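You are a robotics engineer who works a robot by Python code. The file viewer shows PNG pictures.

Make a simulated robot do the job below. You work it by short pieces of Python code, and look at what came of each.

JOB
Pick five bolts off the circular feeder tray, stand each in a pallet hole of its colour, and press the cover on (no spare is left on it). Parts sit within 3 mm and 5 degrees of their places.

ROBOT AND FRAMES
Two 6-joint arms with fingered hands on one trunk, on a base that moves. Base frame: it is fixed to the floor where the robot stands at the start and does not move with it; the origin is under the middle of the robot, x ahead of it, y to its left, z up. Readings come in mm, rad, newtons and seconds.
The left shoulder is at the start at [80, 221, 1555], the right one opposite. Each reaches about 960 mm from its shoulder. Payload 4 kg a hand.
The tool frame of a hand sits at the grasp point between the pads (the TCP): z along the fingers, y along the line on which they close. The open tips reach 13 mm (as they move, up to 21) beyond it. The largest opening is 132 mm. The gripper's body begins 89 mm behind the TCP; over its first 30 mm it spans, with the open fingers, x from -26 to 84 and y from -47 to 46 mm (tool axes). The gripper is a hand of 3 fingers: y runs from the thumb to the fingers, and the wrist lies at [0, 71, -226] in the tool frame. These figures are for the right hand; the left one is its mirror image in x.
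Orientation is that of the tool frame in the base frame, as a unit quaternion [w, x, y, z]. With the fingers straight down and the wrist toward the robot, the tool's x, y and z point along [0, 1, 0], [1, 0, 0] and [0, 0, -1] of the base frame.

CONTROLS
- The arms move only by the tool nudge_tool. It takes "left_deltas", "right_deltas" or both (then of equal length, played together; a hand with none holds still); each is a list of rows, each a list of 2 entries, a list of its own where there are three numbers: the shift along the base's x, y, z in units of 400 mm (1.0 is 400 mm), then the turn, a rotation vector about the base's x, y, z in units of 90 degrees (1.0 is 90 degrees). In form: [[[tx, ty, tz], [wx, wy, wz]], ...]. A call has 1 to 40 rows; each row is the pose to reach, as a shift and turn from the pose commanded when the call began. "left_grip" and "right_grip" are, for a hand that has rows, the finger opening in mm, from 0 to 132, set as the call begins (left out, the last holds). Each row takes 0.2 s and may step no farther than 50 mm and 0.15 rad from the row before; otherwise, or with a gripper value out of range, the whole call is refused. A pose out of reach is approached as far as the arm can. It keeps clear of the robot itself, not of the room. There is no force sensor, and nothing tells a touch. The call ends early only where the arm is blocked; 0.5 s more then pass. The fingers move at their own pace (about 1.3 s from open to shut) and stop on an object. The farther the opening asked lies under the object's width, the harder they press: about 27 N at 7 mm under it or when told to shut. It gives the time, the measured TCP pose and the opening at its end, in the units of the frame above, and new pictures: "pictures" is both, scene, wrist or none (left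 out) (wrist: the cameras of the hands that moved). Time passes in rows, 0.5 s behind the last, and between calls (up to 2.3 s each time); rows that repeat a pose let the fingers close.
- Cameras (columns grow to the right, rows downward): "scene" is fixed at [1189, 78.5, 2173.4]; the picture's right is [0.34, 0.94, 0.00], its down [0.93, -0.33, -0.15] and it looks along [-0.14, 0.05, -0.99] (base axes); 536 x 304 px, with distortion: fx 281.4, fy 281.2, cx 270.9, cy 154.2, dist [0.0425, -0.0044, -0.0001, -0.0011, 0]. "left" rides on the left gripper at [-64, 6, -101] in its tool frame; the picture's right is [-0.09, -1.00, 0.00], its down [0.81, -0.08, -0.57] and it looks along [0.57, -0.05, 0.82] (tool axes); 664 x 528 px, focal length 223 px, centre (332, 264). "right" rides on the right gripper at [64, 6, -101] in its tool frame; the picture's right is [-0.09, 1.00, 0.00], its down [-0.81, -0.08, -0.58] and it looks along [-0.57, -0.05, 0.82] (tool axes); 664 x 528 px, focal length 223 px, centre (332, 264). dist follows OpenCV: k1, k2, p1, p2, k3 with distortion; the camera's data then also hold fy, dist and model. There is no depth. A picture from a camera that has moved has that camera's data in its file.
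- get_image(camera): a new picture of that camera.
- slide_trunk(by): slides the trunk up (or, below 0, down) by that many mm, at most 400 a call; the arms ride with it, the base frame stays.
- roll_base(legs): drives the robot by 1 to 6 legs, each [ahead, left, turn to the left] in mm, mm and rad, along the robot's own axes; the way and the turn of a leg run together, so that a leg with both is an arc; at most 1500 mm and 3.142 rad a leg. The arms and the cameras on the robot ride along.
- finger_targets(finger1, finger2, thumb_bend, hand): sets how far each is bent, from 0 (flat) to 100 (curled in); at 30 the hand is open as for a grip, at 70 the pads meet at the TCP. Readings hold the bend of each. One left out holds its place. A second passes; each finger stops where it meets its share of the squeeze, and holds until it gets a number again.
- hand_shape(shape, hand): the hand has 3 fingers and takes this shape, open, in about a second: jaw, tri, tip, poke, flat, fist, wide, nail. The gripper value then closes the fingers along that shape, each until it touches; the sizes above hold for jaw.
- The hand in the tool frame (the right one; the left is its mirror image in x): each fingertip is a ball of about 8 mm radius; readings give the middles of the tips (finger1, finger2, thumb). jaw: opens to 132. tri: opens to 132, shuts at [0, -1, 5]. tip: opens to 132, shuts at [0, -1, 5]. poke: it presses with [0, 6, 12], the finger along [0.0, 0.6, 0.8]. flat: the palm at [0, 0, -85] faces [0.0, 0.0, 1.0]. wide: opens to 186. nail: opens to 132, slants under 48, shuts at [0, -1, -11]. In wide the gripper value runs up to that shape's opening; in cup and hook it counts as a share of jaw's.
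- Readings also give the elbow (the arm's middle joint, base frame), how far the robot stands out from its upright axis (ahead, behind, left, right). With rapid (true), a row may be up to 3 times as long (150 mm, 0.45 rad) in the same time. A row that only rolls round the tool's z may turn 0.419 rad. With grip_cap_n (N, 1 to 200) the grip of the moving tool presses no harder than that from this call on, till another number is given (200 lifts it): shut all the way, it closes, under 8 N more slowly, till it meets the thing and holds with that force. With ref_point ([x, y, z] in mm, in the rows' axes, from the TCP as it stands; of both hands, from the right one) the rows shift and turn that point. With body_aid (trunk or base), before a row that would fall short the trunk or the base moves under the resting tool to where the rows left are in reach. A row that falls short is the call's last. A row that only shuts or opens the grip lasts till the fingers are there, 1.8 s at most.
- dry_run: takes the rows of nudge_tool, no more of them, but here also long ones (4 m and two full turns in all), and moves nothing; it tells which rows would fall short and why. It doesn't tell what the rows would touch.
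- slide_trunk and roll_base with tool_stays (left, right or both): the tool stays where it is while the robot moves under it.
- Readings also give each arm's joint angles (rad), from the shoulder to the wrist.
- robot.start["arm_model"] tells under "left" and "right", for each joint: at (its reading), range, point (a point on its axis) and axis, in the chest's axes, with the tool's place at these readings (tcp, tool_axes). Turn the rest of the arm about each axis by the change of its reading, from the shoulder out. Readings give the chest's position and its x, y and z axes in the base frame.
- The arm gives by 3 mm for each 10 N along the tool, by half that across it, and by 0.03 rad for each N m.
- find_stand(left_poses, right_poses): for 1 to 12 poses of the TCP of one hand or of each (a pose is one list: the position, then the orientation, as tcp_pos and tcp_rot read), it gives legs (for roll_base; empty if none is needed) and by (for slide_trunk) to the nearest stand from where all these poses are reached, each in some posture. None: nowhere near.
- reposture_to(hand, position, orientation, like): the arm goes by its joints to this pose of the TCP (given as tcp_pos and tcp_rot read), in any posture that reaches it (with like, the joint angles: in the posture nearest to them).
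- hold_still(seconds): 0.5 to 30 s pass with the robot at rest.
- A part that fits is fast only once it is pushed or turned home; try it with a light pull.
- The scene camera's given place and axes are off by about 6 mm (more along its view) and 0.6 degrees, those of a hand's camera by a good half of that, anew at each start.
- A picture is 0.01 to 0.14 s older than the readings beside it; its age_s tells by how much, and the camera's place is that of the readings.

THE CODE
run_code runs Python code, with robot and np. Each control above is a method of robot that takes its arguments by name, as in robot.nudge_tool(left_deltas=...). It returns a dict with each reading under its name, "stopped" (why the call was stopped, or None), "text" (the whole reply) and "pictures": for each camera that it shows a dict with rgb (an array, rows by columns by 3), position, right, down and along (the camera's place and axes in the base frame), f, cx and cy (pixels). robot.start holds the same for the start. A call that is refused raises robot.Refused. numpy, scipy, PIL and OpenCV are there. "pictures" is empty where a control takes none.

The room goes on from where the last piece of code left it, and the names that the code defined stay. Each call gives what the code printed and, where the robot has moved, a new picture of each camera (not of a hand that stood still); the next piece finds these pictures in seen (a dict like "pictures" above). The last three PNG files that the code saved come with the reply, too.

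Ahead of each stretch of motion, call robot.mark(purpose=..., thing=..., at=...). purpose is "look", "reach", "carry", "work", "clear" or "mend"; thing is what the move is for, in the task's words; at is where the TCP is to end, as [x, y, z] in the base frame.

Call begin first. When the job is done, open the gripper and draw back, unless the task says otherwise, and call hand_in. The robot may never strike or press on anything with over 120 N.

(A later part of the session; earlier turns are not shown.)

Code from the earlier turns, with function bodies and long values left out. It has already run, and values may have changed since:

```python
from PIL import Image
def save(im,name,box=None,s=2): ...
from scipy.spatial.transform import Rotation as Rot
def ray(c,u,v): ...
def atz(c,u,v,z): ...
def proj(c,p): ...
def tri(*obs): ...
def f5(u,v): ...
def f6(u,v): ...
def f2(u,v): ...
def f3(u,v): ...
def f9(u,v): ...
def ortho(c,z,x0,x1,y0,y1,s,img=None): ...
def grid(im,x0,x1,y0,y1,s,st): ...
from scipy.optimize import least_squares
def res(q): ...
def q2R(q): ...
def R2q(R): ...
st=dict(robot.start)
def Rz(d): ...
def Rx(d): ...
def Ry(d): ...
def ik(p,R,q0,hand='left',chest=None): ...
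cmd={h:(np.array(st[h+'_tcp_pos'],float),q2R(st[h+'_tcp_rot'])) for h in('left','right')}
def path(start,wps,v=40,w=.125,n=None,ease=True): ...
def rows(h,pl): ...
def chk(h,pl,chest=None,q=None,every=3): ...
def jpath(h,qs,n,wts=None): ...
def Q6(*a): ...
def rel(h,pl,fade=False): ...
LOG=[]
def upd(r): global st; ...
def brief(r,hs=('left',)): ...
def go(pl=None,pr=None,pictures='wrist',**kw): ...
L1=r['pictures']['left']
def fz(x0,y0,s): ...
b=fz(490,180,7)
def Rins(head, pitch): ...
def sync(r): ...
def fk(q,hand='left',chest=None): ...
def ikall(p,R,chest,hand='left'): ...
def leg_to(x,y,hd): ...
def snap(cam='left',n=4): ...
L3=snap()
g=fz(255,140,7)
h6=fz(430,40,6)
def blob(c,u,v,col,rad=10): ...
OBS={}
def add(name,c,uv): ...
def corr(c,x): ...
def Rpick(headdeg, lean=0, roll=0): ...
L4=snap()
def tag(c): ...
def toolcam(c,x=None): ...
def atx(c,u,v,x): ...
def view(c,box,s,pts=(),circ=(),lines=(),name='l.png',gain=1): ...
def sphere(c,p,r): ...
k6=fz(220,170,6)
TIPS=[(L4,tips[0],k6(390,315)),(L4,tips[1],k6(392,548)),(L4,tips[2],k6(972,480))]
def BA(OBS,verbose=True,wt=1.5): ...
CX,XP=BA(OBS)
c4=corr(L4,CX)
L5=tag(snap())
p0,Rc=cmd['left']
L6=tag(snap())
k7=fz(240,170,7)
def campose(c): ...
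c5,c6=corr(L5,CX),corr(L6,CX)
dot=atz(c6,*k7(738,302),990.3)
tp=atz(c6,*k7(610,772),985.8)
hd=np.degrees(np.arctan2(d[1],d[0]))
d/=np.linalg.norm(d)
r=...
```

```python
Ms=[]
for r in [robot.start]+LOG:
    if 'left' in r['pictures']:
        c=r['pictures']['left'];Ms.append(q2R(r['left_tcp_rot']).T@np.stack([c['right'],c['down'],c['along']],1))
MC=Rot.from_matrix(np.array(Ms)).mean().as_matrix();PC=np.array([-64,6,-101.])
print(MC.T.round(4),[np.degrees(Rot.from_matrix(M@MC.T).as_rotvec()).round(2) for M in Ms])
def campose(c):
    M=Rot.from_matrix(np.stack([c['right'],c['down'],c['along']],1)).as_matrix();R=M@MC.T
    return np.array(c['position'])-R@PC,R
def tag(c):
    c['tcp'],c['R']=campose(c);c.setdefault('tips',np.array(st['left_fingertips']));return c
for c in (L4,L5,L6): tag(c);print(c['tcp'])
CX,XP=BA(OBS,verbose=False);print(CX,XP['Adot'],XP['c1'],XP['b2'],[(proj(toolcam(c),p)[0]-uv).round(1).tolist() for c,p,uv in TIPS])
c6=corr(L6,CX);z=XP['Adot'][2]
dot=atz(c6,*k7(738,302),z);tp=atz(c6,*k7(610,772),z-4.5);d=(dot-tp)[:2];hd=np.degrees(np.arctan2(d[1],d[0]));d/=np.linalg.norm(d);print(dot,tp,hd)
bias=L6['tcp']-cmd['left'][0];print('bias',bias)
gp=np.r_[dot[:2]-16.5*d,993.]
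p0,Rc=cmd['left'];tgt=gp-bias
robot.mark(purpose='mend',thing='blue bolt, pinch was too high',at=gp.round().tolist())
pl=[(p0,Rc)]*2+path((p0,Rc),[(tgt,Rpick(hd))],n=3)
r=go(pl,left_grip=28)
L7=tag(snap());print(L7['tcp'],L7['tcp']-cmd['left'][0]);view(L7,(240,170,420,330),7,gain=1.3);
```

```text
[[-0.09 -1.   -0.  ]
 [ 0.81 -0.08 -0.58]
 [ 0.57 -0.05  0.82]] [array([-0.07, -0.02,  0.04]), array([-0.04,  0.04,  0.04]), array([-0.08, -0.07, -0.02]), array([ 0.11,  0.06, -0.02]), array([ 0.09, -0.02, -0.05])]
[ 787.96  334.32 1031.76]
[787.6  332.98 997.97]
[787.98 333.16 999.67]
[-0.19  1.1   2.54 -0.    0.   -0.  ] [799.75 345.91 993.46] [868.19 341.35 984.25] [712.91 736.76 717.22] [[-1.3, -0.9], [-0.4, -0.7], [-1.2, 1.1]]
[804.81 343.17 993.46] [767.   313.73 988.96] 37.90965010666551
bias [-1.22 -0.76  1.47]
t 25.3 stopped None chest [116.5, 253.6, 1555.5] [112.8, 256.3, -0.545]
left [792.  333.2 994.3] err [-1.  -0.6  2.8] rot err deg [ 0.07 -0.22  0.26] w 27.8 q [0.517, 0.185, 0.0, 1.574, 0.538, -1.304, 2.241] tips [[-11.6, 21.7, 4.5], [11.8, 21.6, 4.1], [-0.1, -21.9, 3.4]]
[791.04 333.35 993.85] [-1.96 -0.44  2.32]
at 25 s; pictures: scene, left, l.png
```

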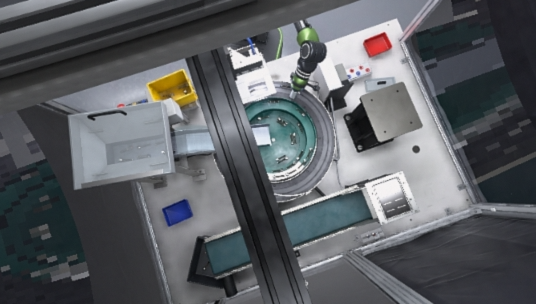

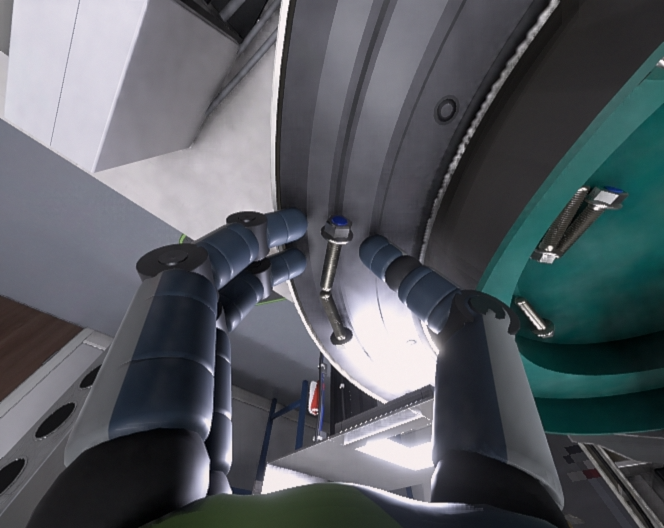

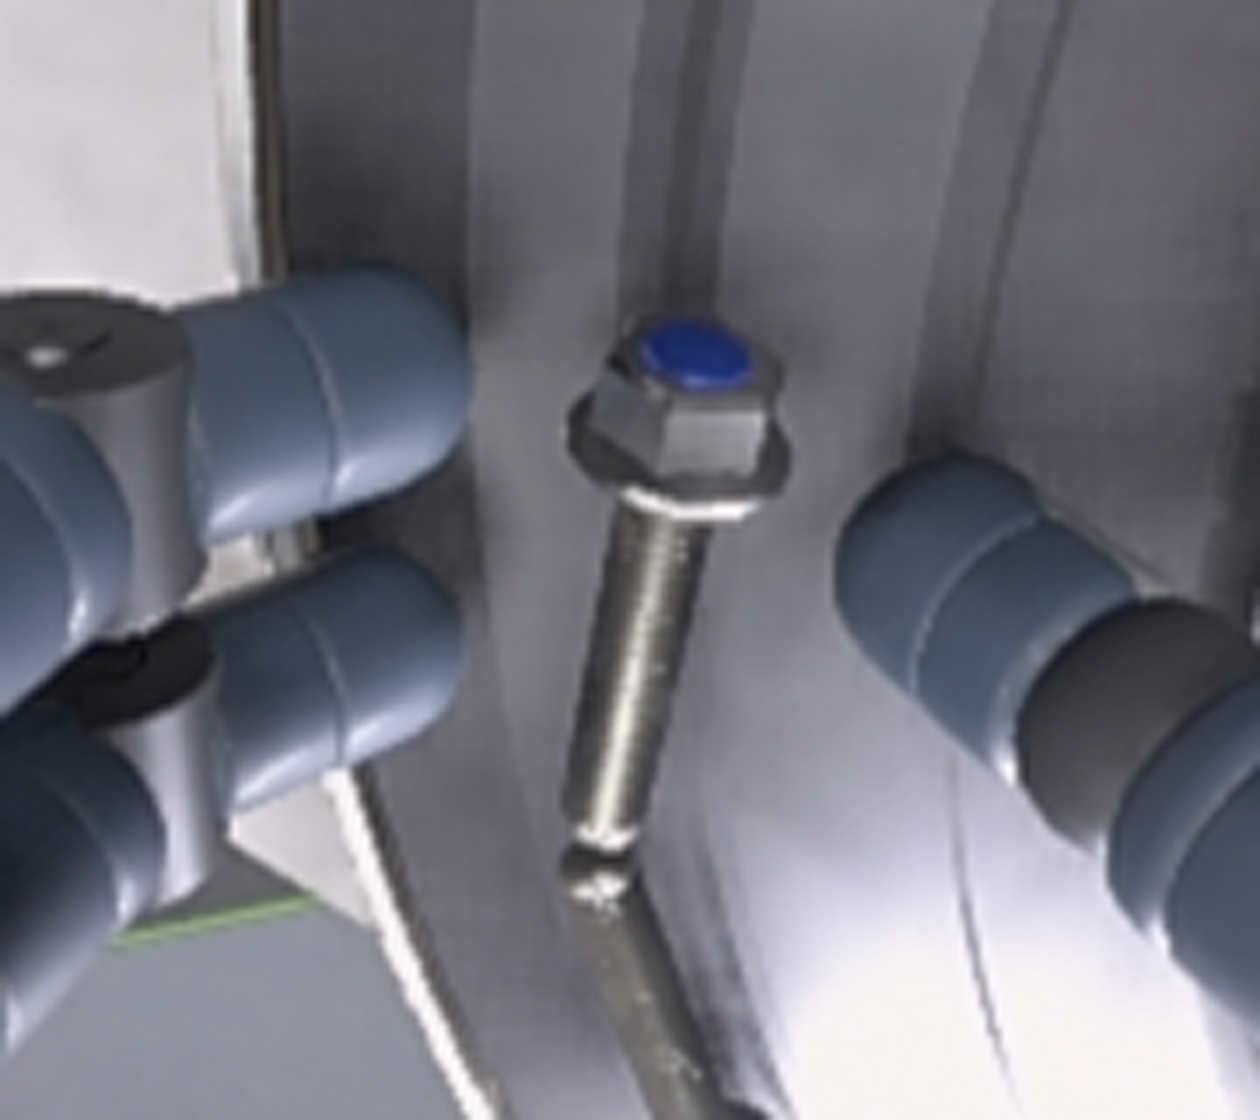

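```python
def atzt(c,u,v,z):
    return atz(c,u,v,z)
T7=toolcam(L7);c7=corr(L7,CX)
dot=atz(c7,*k7(697,355),z);tp=atz(c7,*k7(604,835),z-4.5);d=(dot-tp)[:2];hd2=np.degrees(np.arctan2(d[1],d[0]));d/=np.linalg.norm(d)
print(dot,tp,hd2,'tool',L7['R'].T@(dot-L7['tcp']),L7['R'].T@(tp-L7['tcp']))
p0,Rc=cmd['left']
dx=np.clip(-17-(L7['R'].T@(dot-L7['tcp']))[0],-3,3);print(dx)
tgt=p0-dx*Rc[:,0]+[0,0,.3]
robot.mark(purpose='reach',thing='blue bolt on the feeder ring',at=L7['tcp'].round().tolist())
r=go([(tgt,Rc)]*4,left_grip=0,grip_cap_n=6)
print(r['left_bend'])
L8=tag(snap());print(L8['tcp'],L8['tcp']-cmd['left'][0]);view(L8,(240,170,420,330),7,gain=1.3);
```

```text
[805.66 342.67 993.46] [766.17 314.92 988.96] 35.10383649475028 tool [-17.25  -1.7    0.49] [30.97  0.88  4.71]
0.24922973955687766
t 27.2 stopped None chest [117.0, 253.8, 1555.4] [112.8, 256.3, -0.545]
left [793.2 332.9 994.1] err [-0.  -1.   2.3] rot err deg [ 0.15 -0.07  0.16] w 7.0 q [0.517, 0.188, 0.0, 1.571, 0.538, -1.306, 2.239] tips [[-11.9, 13.3, 4.9], [12.1, 8.1, 4.9], [-0.2, -12.7, 4.4]]
[67.0, 70.0, 68.0]
[793.83 333.39 994.53] [ 0.62 -0.55  2.71]
at 27 s; pictures: scene, left, l.png
```

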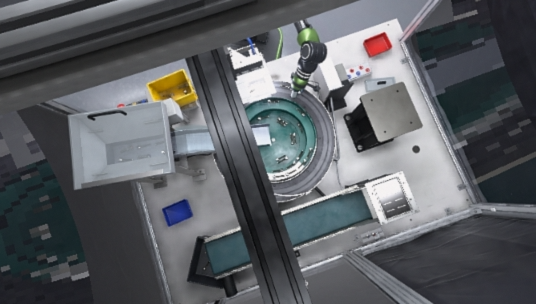

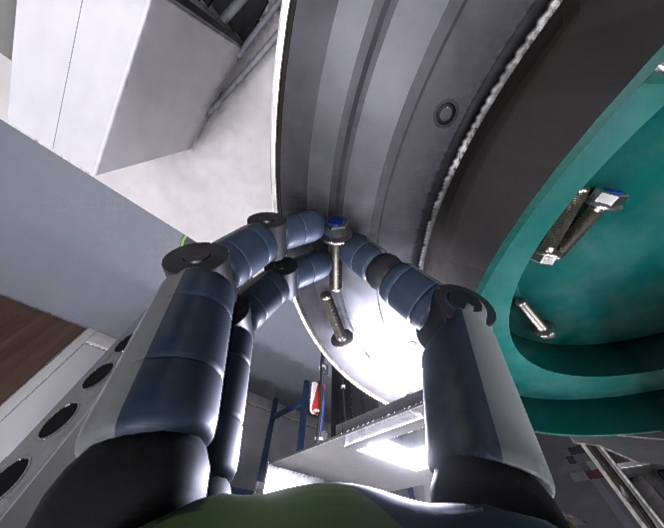

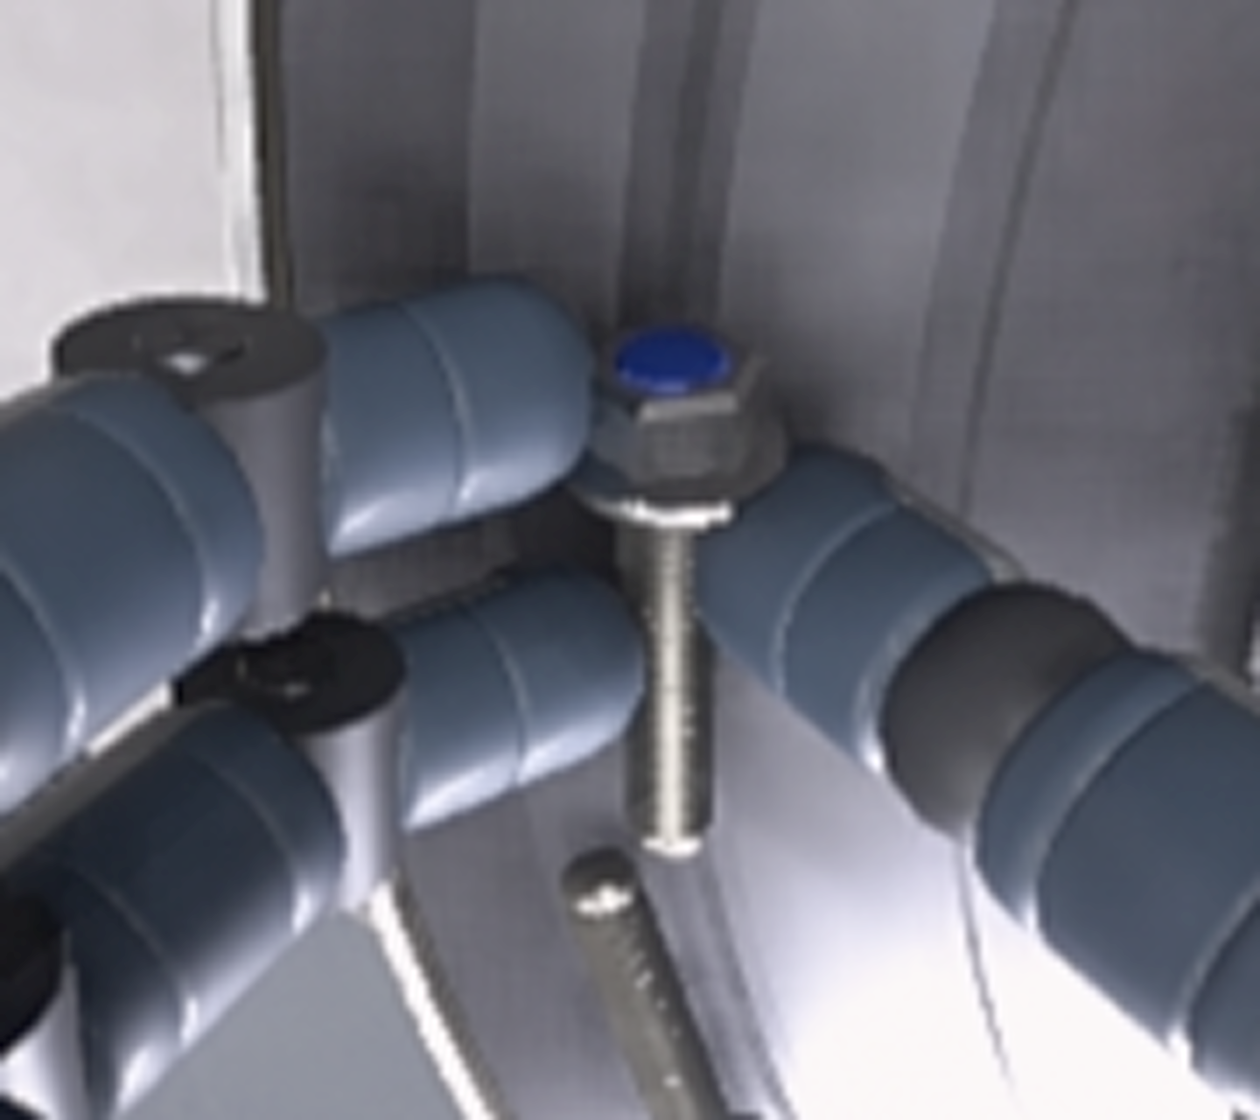

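```python
p0,Rc=cmd['left']
robot.mark(purpose='carry',thing='blue bolt',at=(p0+[0,0,45]).round().tolist())
r=go([(p0+[0,0,dz],Rc) for dz in (5,13,21,30,40,45)],grip_cap_n=10)
L9=tag(snap());print(L9['tcp'],L9['tcp']-cmd['left'][0]);view(L9,(280,190,400,320),9,gain=1.3);
```

```text
t 29.0 stopped None chest [116.2, 253.8, 1554.8] [112.8, 256.3, -0.545]
left [ 793.   335.7 1037.1] err [-0.2  1.8  0.3] rot err deg [ 0.15 -0.07  0.16] w 5.5 q [0.518, 0.204, 0.0, 1.679, 0.524, -1.415, 2.304] tips [[-12.2, 11.6, 5.0], [12.3, 4.3, 3.6], [0.5, -10.8, 2.4]]
[ 793.43  335.09 1038.17] [0.23 1.15 1.34]
at 29 s; pictures: scene, left, l.png
```

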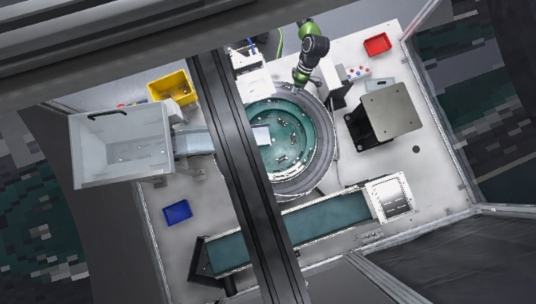

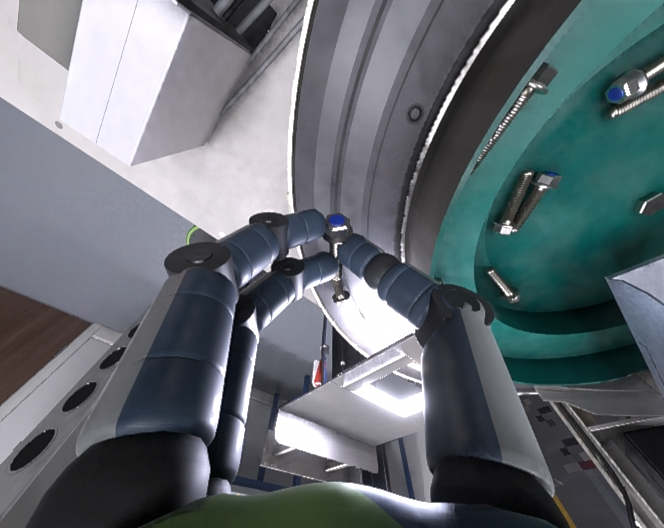

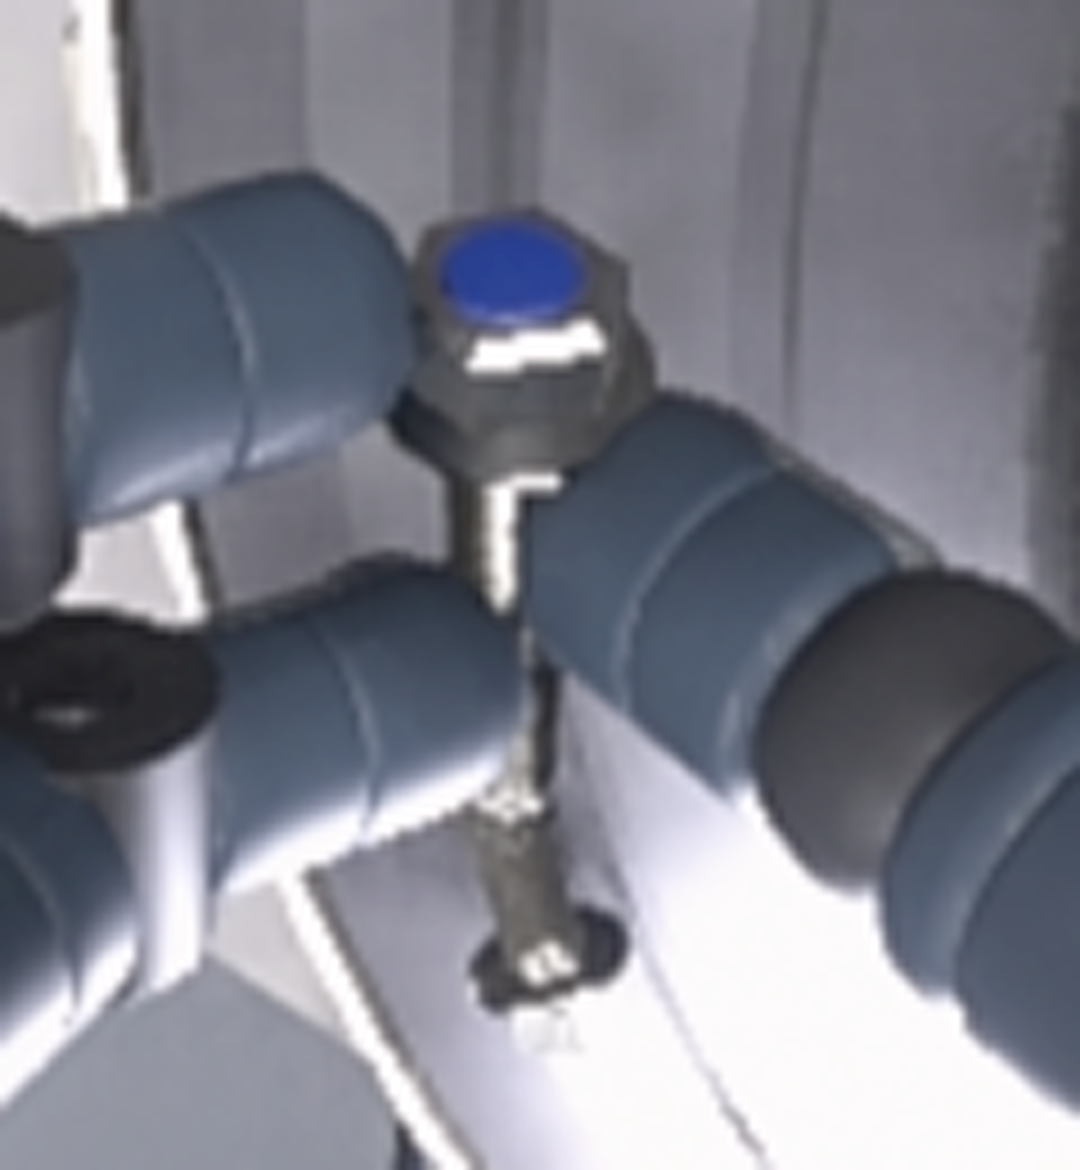

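```python
first=LOG[-1]['pictures']['left']
r=robot.hold_still(seconds=1.5);upd(r);brief(r)
L10=tag(snap())
Image.fromarray(np.hstack([view(c,(310,200,370,310),8,gain=1.3,name=None) for c in (L8,first,L9,L10)])).save('l.png')
```

```text
t 30.5 stopped None chest [116.2, 253.8, 1554.8] [112.8, 256.3, -0.545]
left [ 793.1  335.8 1037.1] err [-0.1  1.9  0.3] rot err deg [ 0.15 -0.07  0.16] w 3.0 q [0.518, 0.204, 0.0, 1.677, 0.524, -1.415, 2.302] tips [[-12.2, 11.6, 5.0], [11.8, 4.1, 3.3], [-0.2, -10.8, 5.1]]
at 31 s; pictures: scene, l.png
```

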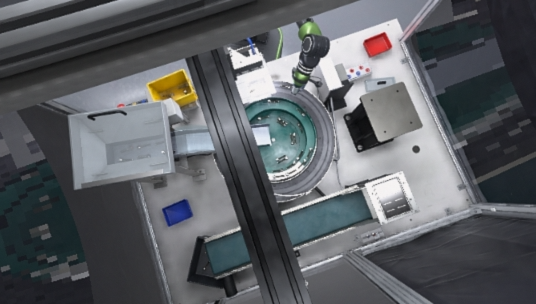

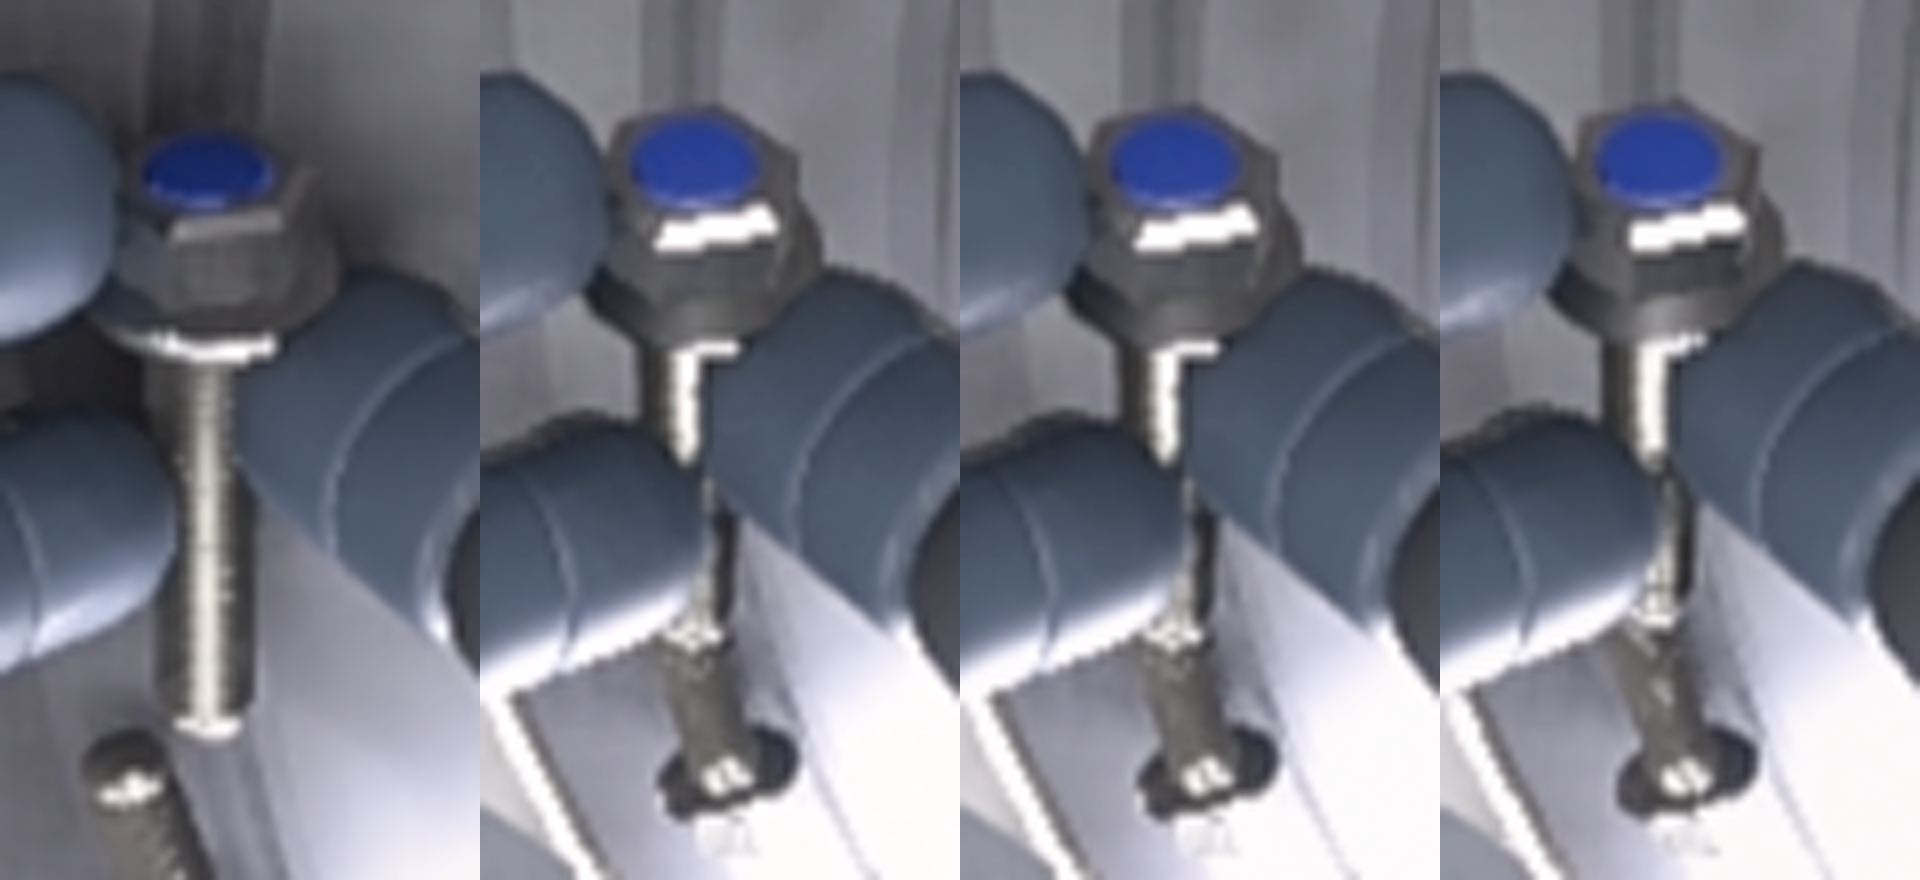

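```python
p0,Rc=cmd['left']
tgt=p0+[4,4,-35]
robot.mark(purpose='mend',thing='blue bolt, slipping in the pinch',at=tgt.round().tolist())
r=go([(p0+(tgt-p0)*s,Rc) for s in (.25,.55,.8,.93,1)],grip_cap_n=5)
r=go([(tgt,Rc)]*2,left_grip=26)
L11=tag(snap());print(L11['tcp']);view(L11,(240,170,420,330),7,gain=1.3);
```

```text
t 31.9 stopped None chest [116.2, 253.8, 1554.8] [112.8, 256.3, -0.545]
left [ 796.9  338.9 1003.4] err [-0.3  1.   1.6] rot err deg [ 0.15 -0.07  0.16] w 3.9 q [0.529, 0.201, 0.0, 1.58, 0.538, -1.332, 2.243] tips [[-12.2, 11.6, 5.0], [12.9, 5.0, 4.0], [0.0, -11.9, 3.9]]
t 33.2 stopped None chest [116.2, 253.8, 1554.8] [112.8, 256.3, -0.545]
left [ 796.8  338.7 1003.4] err [-0.4  0.8  1.6] rot err deg [ 0.15 -0.07  0.16] w 24.2 q [0.527, 0.201, 0.0, 1.581, 0.538, -1.332, 2.243] tips [[-11.7, 20.6, 5.0], [12.3, 19.6, 5.1], [0.5, -22.3, 4.3]]
[ 797.66  339.73 1003.04]
at 33 s; pictures: scene, left, l.png
```

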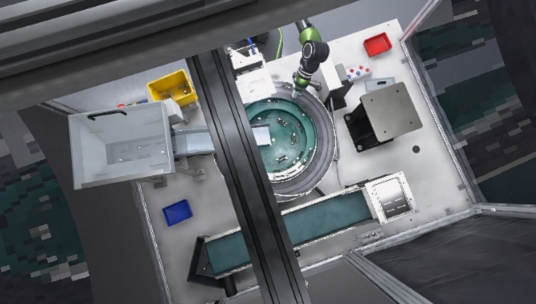

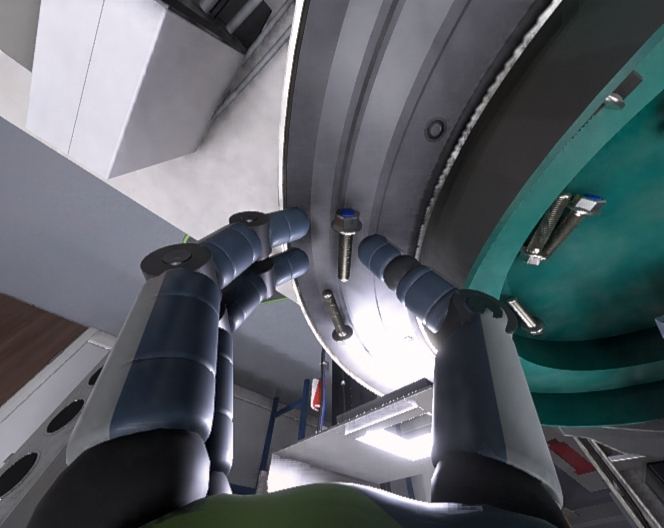

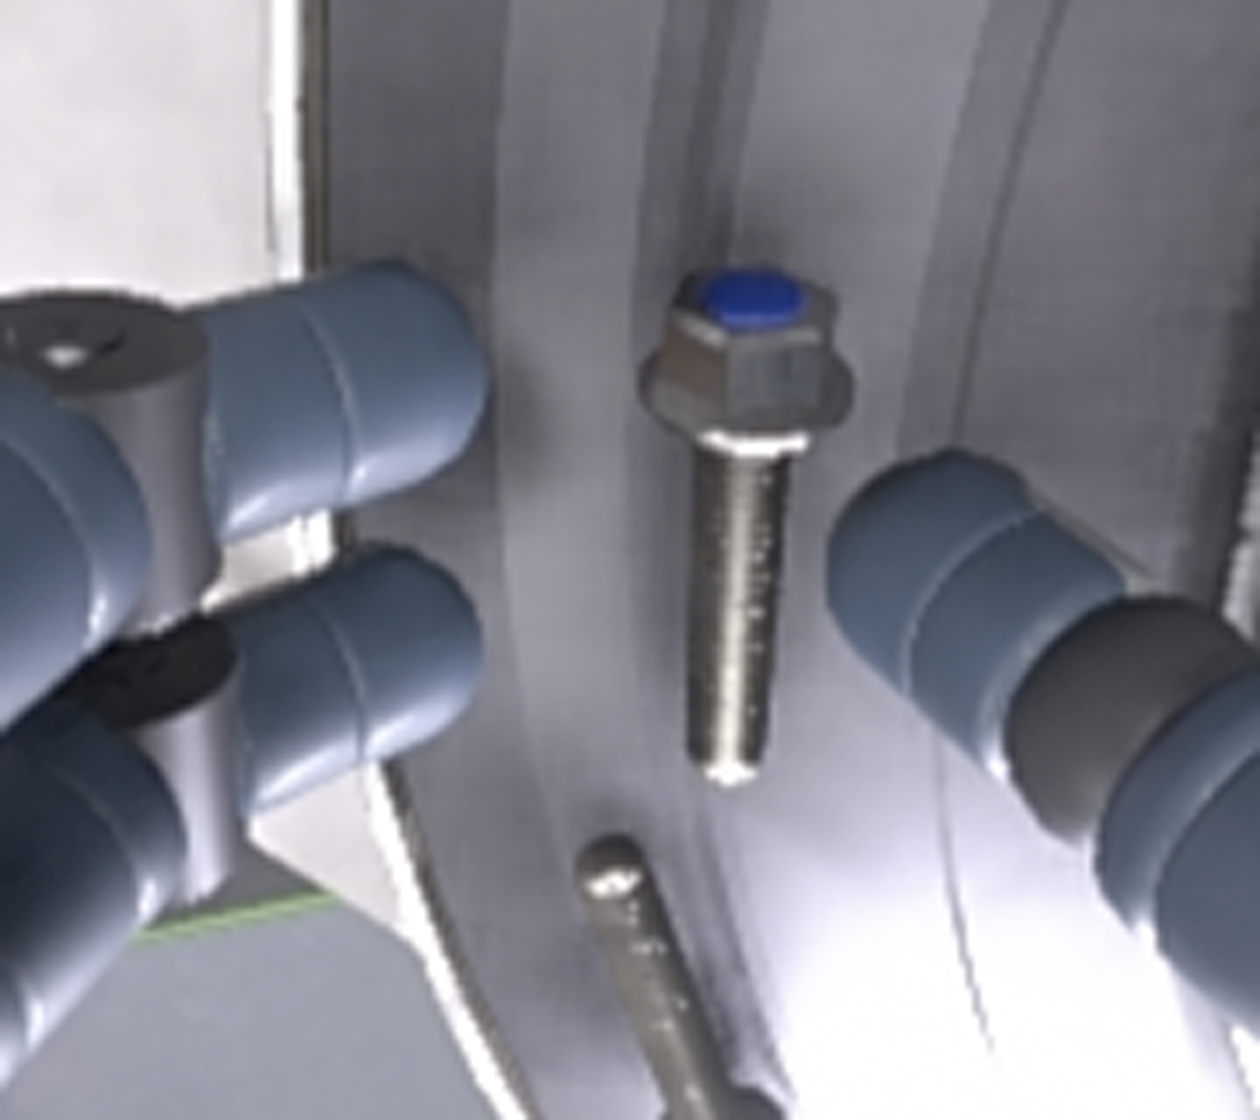

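```python
c=corr(L11,CX)
dot=atz(c,*k7(753,298),z);tp=atz(c,*k7(728,765),z-4.5);d=(dot-tp)[:2];hd=np.degrees(np.arctan2(d[1],d[0]));d/=np.linalg.norm(d);print(dot,tp,hd)
gp=np.r_[dot[:2]-17*d,1056.]
robot.mark(purpose='mend',thing='blue bolt, grip anew with the nail shape',at=gp.round().tolist())
r=go(path(cmd['left'],[(gp,Rpick(hd))],n=4),pictures=None)
r=robot.hand_shape(shape='nail',hand='left');upd(r);brief(r)
gp[2]=1012
robot.mark(purpose='reach',thing='blue bolt on the feeder ring',at=gp.round().tolist())
p0,Rc=cmd['left']
r=go([(p0+(gp-p0)*s,Rc) for s in (0,0.03,.12,.3,.6,.85,1)],left_grip=28)
print(r['left_bend'])
L12=tag(snap());print(L12['tcp']);view(L12,(220,170,440,350),6,gain=1.3);
```

```text
[815.59 346.21 993.46] [780.93 313.47 988.96] 43.37493078219817
t 34.5 stopped None chest [116.2, 253.7, 1554.8] [112.8, 256.3, -0.545]
left [ 802.3  335.6 1057.6] err [-0.9  1.1  1.6] rot err deg [ 0.21  0.08 -0.2 ] w 25.1 q [0.508, 0.227, 0.0, 1.707, 0.473, -1.414, 2.412] tips [[-11.7, 20.6, 5.0], [12.6, 21.2, 5.1], [0.5, -22.3, 4.3]]
t 35.4 stopped None chest [116.2, 253.8, 1554.8] [112.8, 256.3, -0.545]
left [ 802.5  335.5 1057.7] err [-0.7  1.   1.7] rot err deg [ 0.21  0.08 -0.2 ] w 130.9 q [0.508, 0.227, 0.0, 1.707, 0.473, -1.414, 2.412] tips [[-11.6, 71.6, 6.4], [12.0, 71.8, 5.6], [0.2, -73.8, 3.6]]
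t 39.3 stopped None chest [116.3, 253.8, 1554.8] [112.8, 256.3, -0.545]
left [ 801.6  334.8 1013. ] err [-1.6  0.3  1. ] rot err deg [ 0.21  0.08 -0.2 ] w 27.4 q [0.508, 0.206, 0.0, 1.604, 0.485, -1.304, 2.353] tips [[-11.5, 21.7, -9.9], [12.1, 22.6, -9.9], [-0.4, -23.2, -12.0]]
[66.0, 67.0, 48.0]
[ 802.57  334.66 1013.13]
at 39 s; pictures: scene, left, l.png
```

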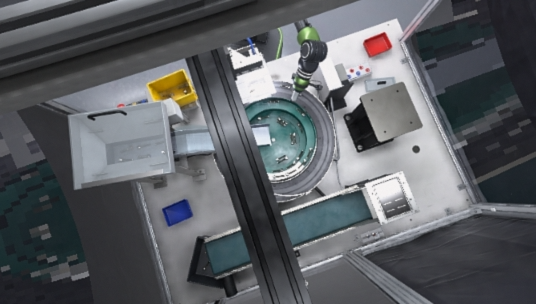

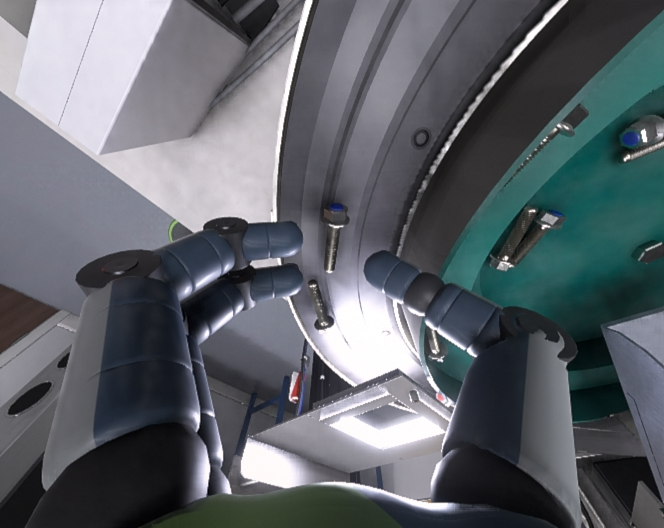

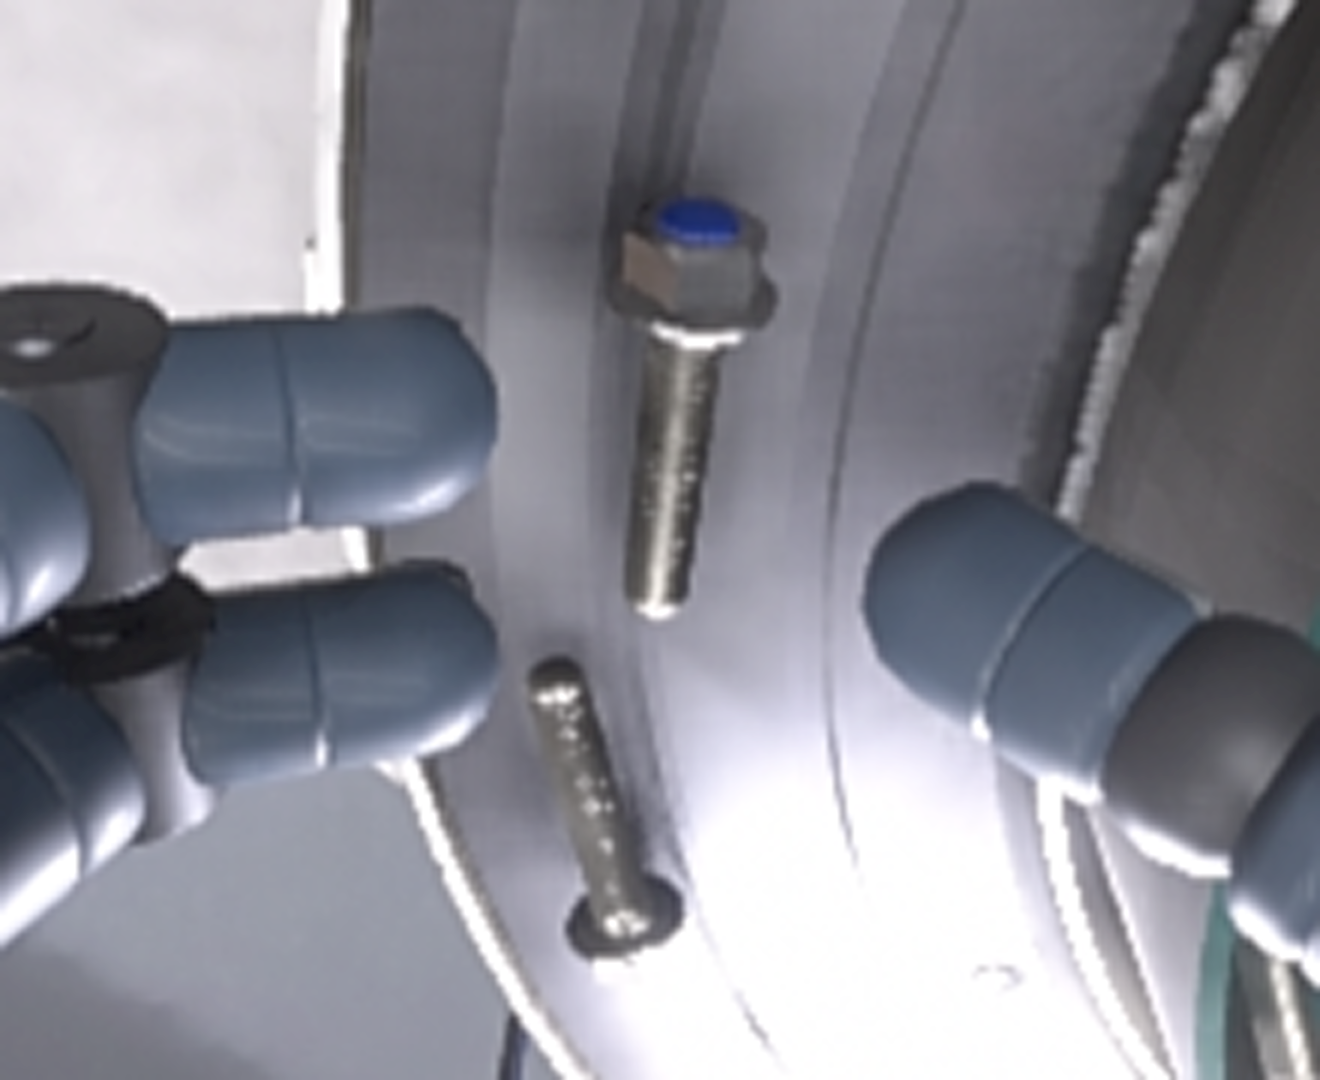

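```python
T12=toolcam(L12);k6=fz(220,170,6)
for n,p,x in [('f tip',k6(385,415),-12),('f2 tip',k6(400,662),12),('f dist',(226,226),-21),('f mid',(120,268),-24),('th tip',k6(975,595),0),('th dist',(426,293),0),('th mid',(538,322),-12),('th mid outer',(577,342),-12),('f mid outer',(76,278),-24)]: print(n,atx(T12,*p,x))
view(L12,(400,60,664,400),4,gain=1.2,name='l.png')
view(L9,(400,60,664,400),4,gain=1.2,name='l2.png');
```

```text
f tip [-12.    22.64 -12.73]
f2 tip [ 12.    22.12 -12.14]
f dist [-21.    42.28 -22.62]
f mid [-24.    55.03 -55.16]
th tip [  0.   -24.33 -12.58]
th dist [  0.   -40.79 -28.01]
th mid [-12.   -65.01 -51.92]
th mid outer [-12.   -71.72 -58.85]
f mid outer [-24.    61.15 -59.85]
at 39 s; pictures: l.png, l2.png
```

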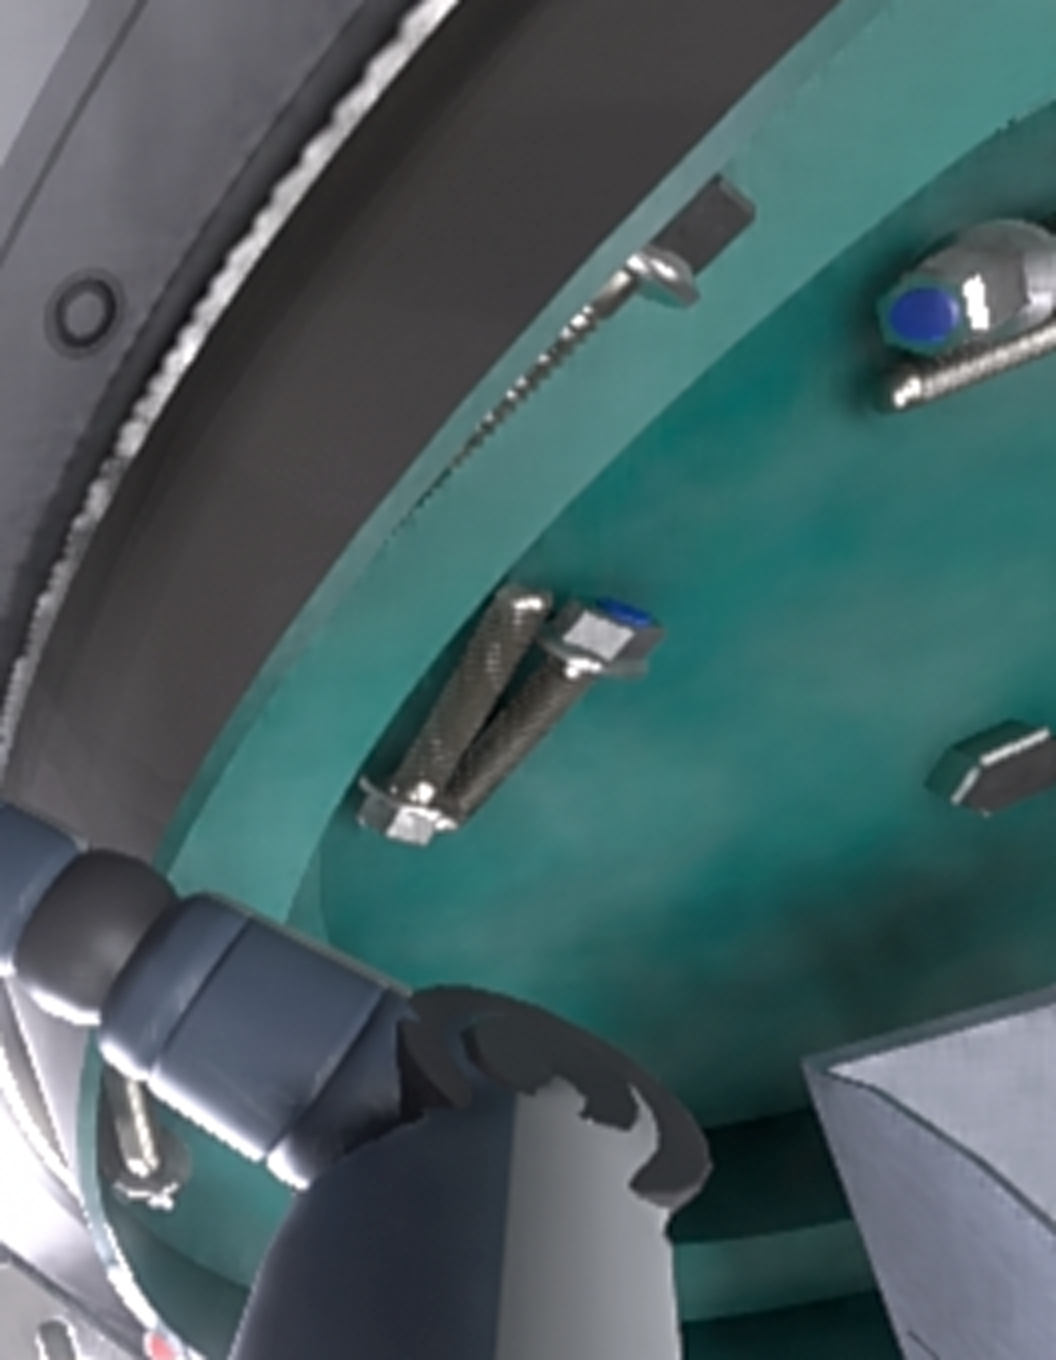

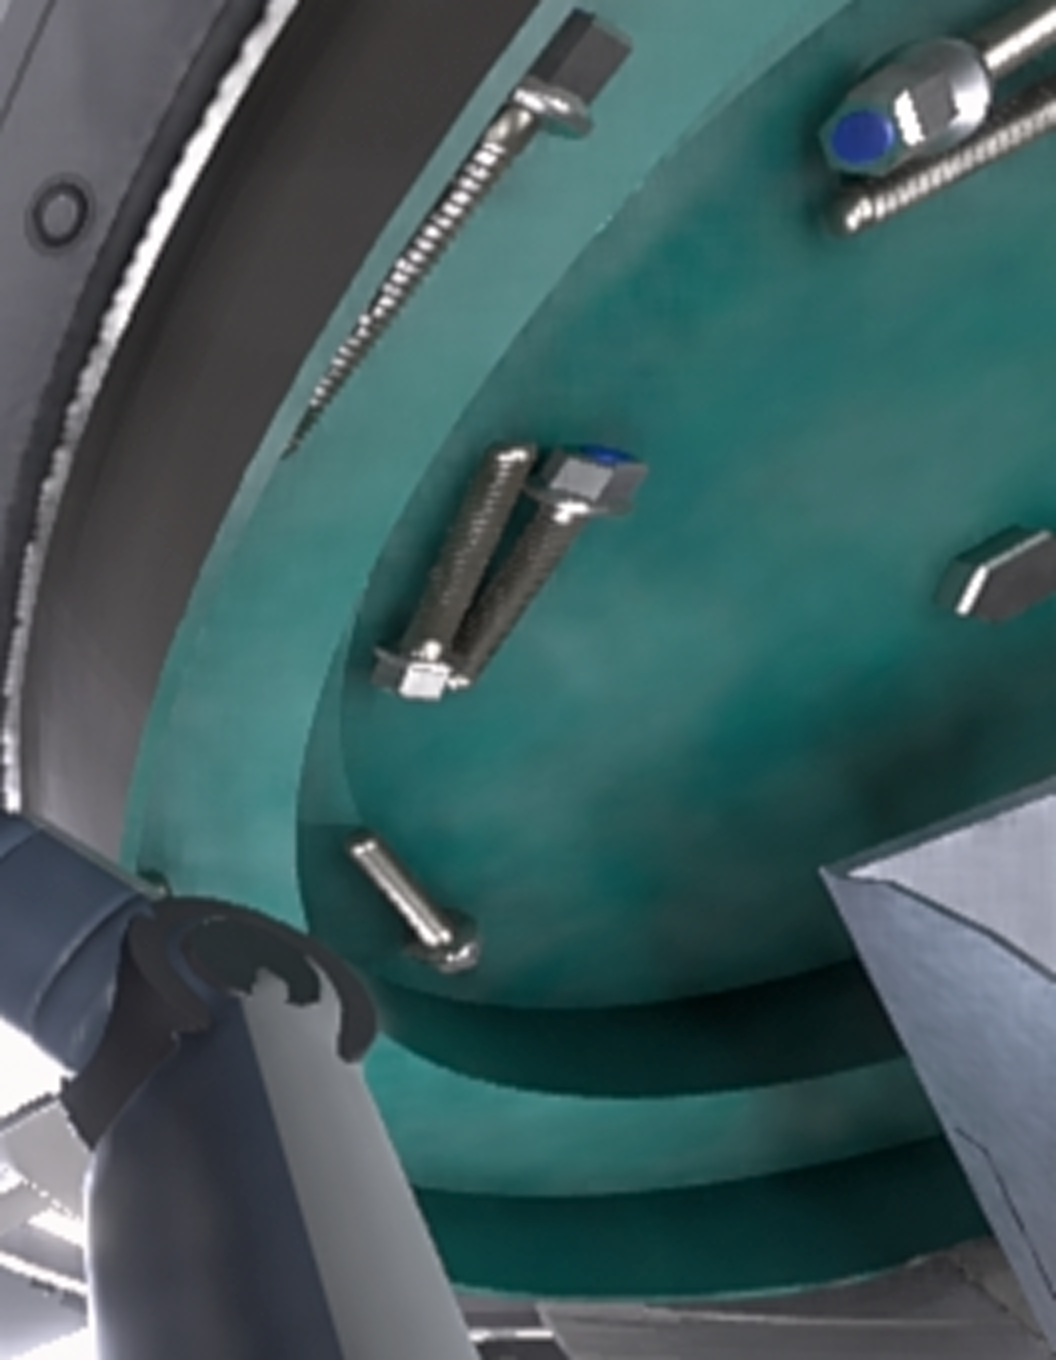

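```python
CTR=np.array([960.2,163.4])
k4=fz(400,60,4)
def helix(data,x0):
    def ev(x,c,uv):
        o,d=ray(corr(c,CX),*uv);z=x[1]
        for _ in range(4):
            p=o+d*(z-o[2])/d[2];th=np.degrees(np.arctan2(p[1]-CTR[1],p[0]-CTR[0]))%360;th=th-360 if th>300 else th
            z=x[1]+x[2]*(th-120)/90
        return np.linalg.norm(p[:2]-CTR)-x[0]-x[3]*(th-120)/90,th
    o=least_squares(lambda x:[ev(x,c,uv)[0] for c,uvs in data for uv in uvs]+[x[3]/10],x0)
    print(o.x,'res',o.fun.round(1),'th',np.round([ev(o.x,c,uv)[1] for c,uvs in data for uv in uvs]));return o.x
W=helix([(L12,[k4(*p) for p in[(838,0),(700,140),(560,300),(450,412),(280,650),(155,860)]]),(L9,[k4(*p) for p in [(540,0),(420,165),(300,360),(200,580),(122,860)]]),(L1,[b(*p) for p in [(100,665),(350,485),(600,345),(900,222),(1210,152)]]),(L3,[g(*p) for p in[(680,0),(560,170),(470,380),(437,600)]]+[h6(*p) for p in [(0,208),(300,85),(700,24)]])],[180,1020,0,0])
U=helix([(L12,[k4(*p) for p in[(1050,100),(800,265),(600,460),(430,660),(290,915)]]),(L9,[k4(*p) for p in [(840,0),(610,220),(450,420),(340,640),(297,850),(600,1098)]]),(L1,[b(*p) for p in [(300,560),(550,405),(900,300),(1100,286)]]),(L3,[g(*p) for p in[(990,0),(800,210),(690,420),(648,650),(700,880),(900,1060),(1150,1110)]]+[h6(*p) for p in [(0,478),(400,368),(800,470)]])],[145,1000,0,0])
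Lo=helix([(L9,[k4(*p) for p in [(338,720),(360,820)]]),(L1,[b(*p) for p in [(850,335),(1020,375),(1110,470),(1120,600),(950,830)]]),(L3,[g(*p) for p in[(1200,10),(950,170),(800,400),(765,620),(830,810)]]+[h6(*p) for p in [(0,600),(280,542),(550,660),(660,900),(560,1200)]])],[115,975,0,0])
```

```text
[ 180.97 1028.41   -1.05    0.39] res [ 1.4  1.4  0.8  1.9  0.9  0.7  0.5  1.   1.2  0.1 -0.6 -1.2 -2.2 -1.1 -0.1 -1.5 -0.2  0.6 -0.1 -2.9 -0.6 -0.8  0.8  0. ] th [106. 109. 113. 116. 123. 132. 110. 114. 120. 128. 142. 137. 121. 109.  95.  82.  90.  98. 109. 121.  65.  52.  36.]
[ 139.24 1000.79   -8.37   -7.61] res [-0.3  3.   2.   1.2  0.2 -2.7  0.1  1.5  0.4  0.1  0.6 -5.4  0.6  0.1 -1.3  1.7  1.1  0.3 -0.5  0.2 -0.5 -1.  -0.2 -0.9 -0.4 -0.8] th [ 97. 105. 114. 125. 144. 100. 110. 120. 134. 154. 216. 125. 106.  84.  70.  78.  94. 110. 129. 154. 186. 215.  64.  40.  12.]
[117.9  981.3   -0.77  -0.61] res [  4.1  -1.2   2.5  -1.3  -3.9  -2.6   0.4   1.4   3.4   0.4  -4.9 -11.1   1.1   0.9  -1.3   1.4   4.5  -0.1] th [146. 160.  73.  53.  31.   8. -28.  64.  86. 108. 130. 157.  62.  38.   7. -24. -60.]
at 39 s; pictures: none, as the robot has not moved
```

```python
c=corr(L12,CX)
dot=atz(c,*k6(699,221),z);tp=atz(c,*k6(657,600),z-4.5);d=(dot-tp)[:2];hd=np.degrees(np.arctan2(d[1],d[0]));d/=np.linalg.norm(d);print(dot,tp,hd,L12['R'].T@(dot-L12['tcp']),L12['R'].T@(tp-L12['tcp']))
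p0,Rc=cmd['left'];up=p0.copy();up[2]=1050
robot.mark(purpose='mend',thing='blue bolt, grip anew with the jaw shape',at=up.round().tolist())
r=go(path(cmd['left'],[(up,Rc)],n=3),pictures=None)
r=robot.hand_shape(shape='jaw',hand='left');upd(r)
bias=np.array([-.8,.7,1.5])
gp=np.r_[dot[:2]-17.5*d,990.5]-bias
robot.mark(purpose='reach',thing='blue bolt on the feeder ring',at=gp.round().tolist())
Rg=Rpick(hd)
pl=[(up,Rc)]+[(np.r_[gp[:2],zz],Rg) for zz in (1040,1024,1010,1000,994,gp[2]+1.5,gp[2])]
r=go(pl,left_grip=26)
L13=tag(snap());print(L13['tcp'],L13['tcp']-cmd['left'][0]);view(L13,(240,170,420,330),7,gain=1.3);
```

```text
[815.14 345.83 993.46] [781.06 313.37 988.96] 43.6083482613852 [-16.76  -0.52  19.71] [30.31 -0.84 24.09]
t 40.4 stopped None chest [116.3, 253.7, 1554.8] [112.8, 256.3, -0.545]
left [ 802.7  335.5 1050.5] err [-0.5  1.   0.5] rot err deg [ 0.26 -0.02 -0.09] w 27.4 q [0.511, 0.225, 0.0, 1.688, 0.476, -1.396, 2.4] tips [[-11.5, 21.7, -9.9], [12.1, 22.6, -9.9], [-0.4, -23.2, -12.0]]
t 45.7 stopped None chest [113.7, 253.3, 1555.3] [112.8, 256.3, -0.545]
left [803.5 333.3 994.4] err [0.2 0.2 5.4] rot err deg [ 0.09 -0.21  0.19] w 26.7 q [0.506, 0.204, 0.0, 1.545, 0.492, -1.243, 2.334] tips [[-11.8, 21.3, 5.1], [12.0, 21.8, 4.5], [0.0, -20.7, 4.2]]
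[804.19 333.15 994.67] [0.92 0.09 5.67]
at 46 s; pictures: scene, left, l.png
```

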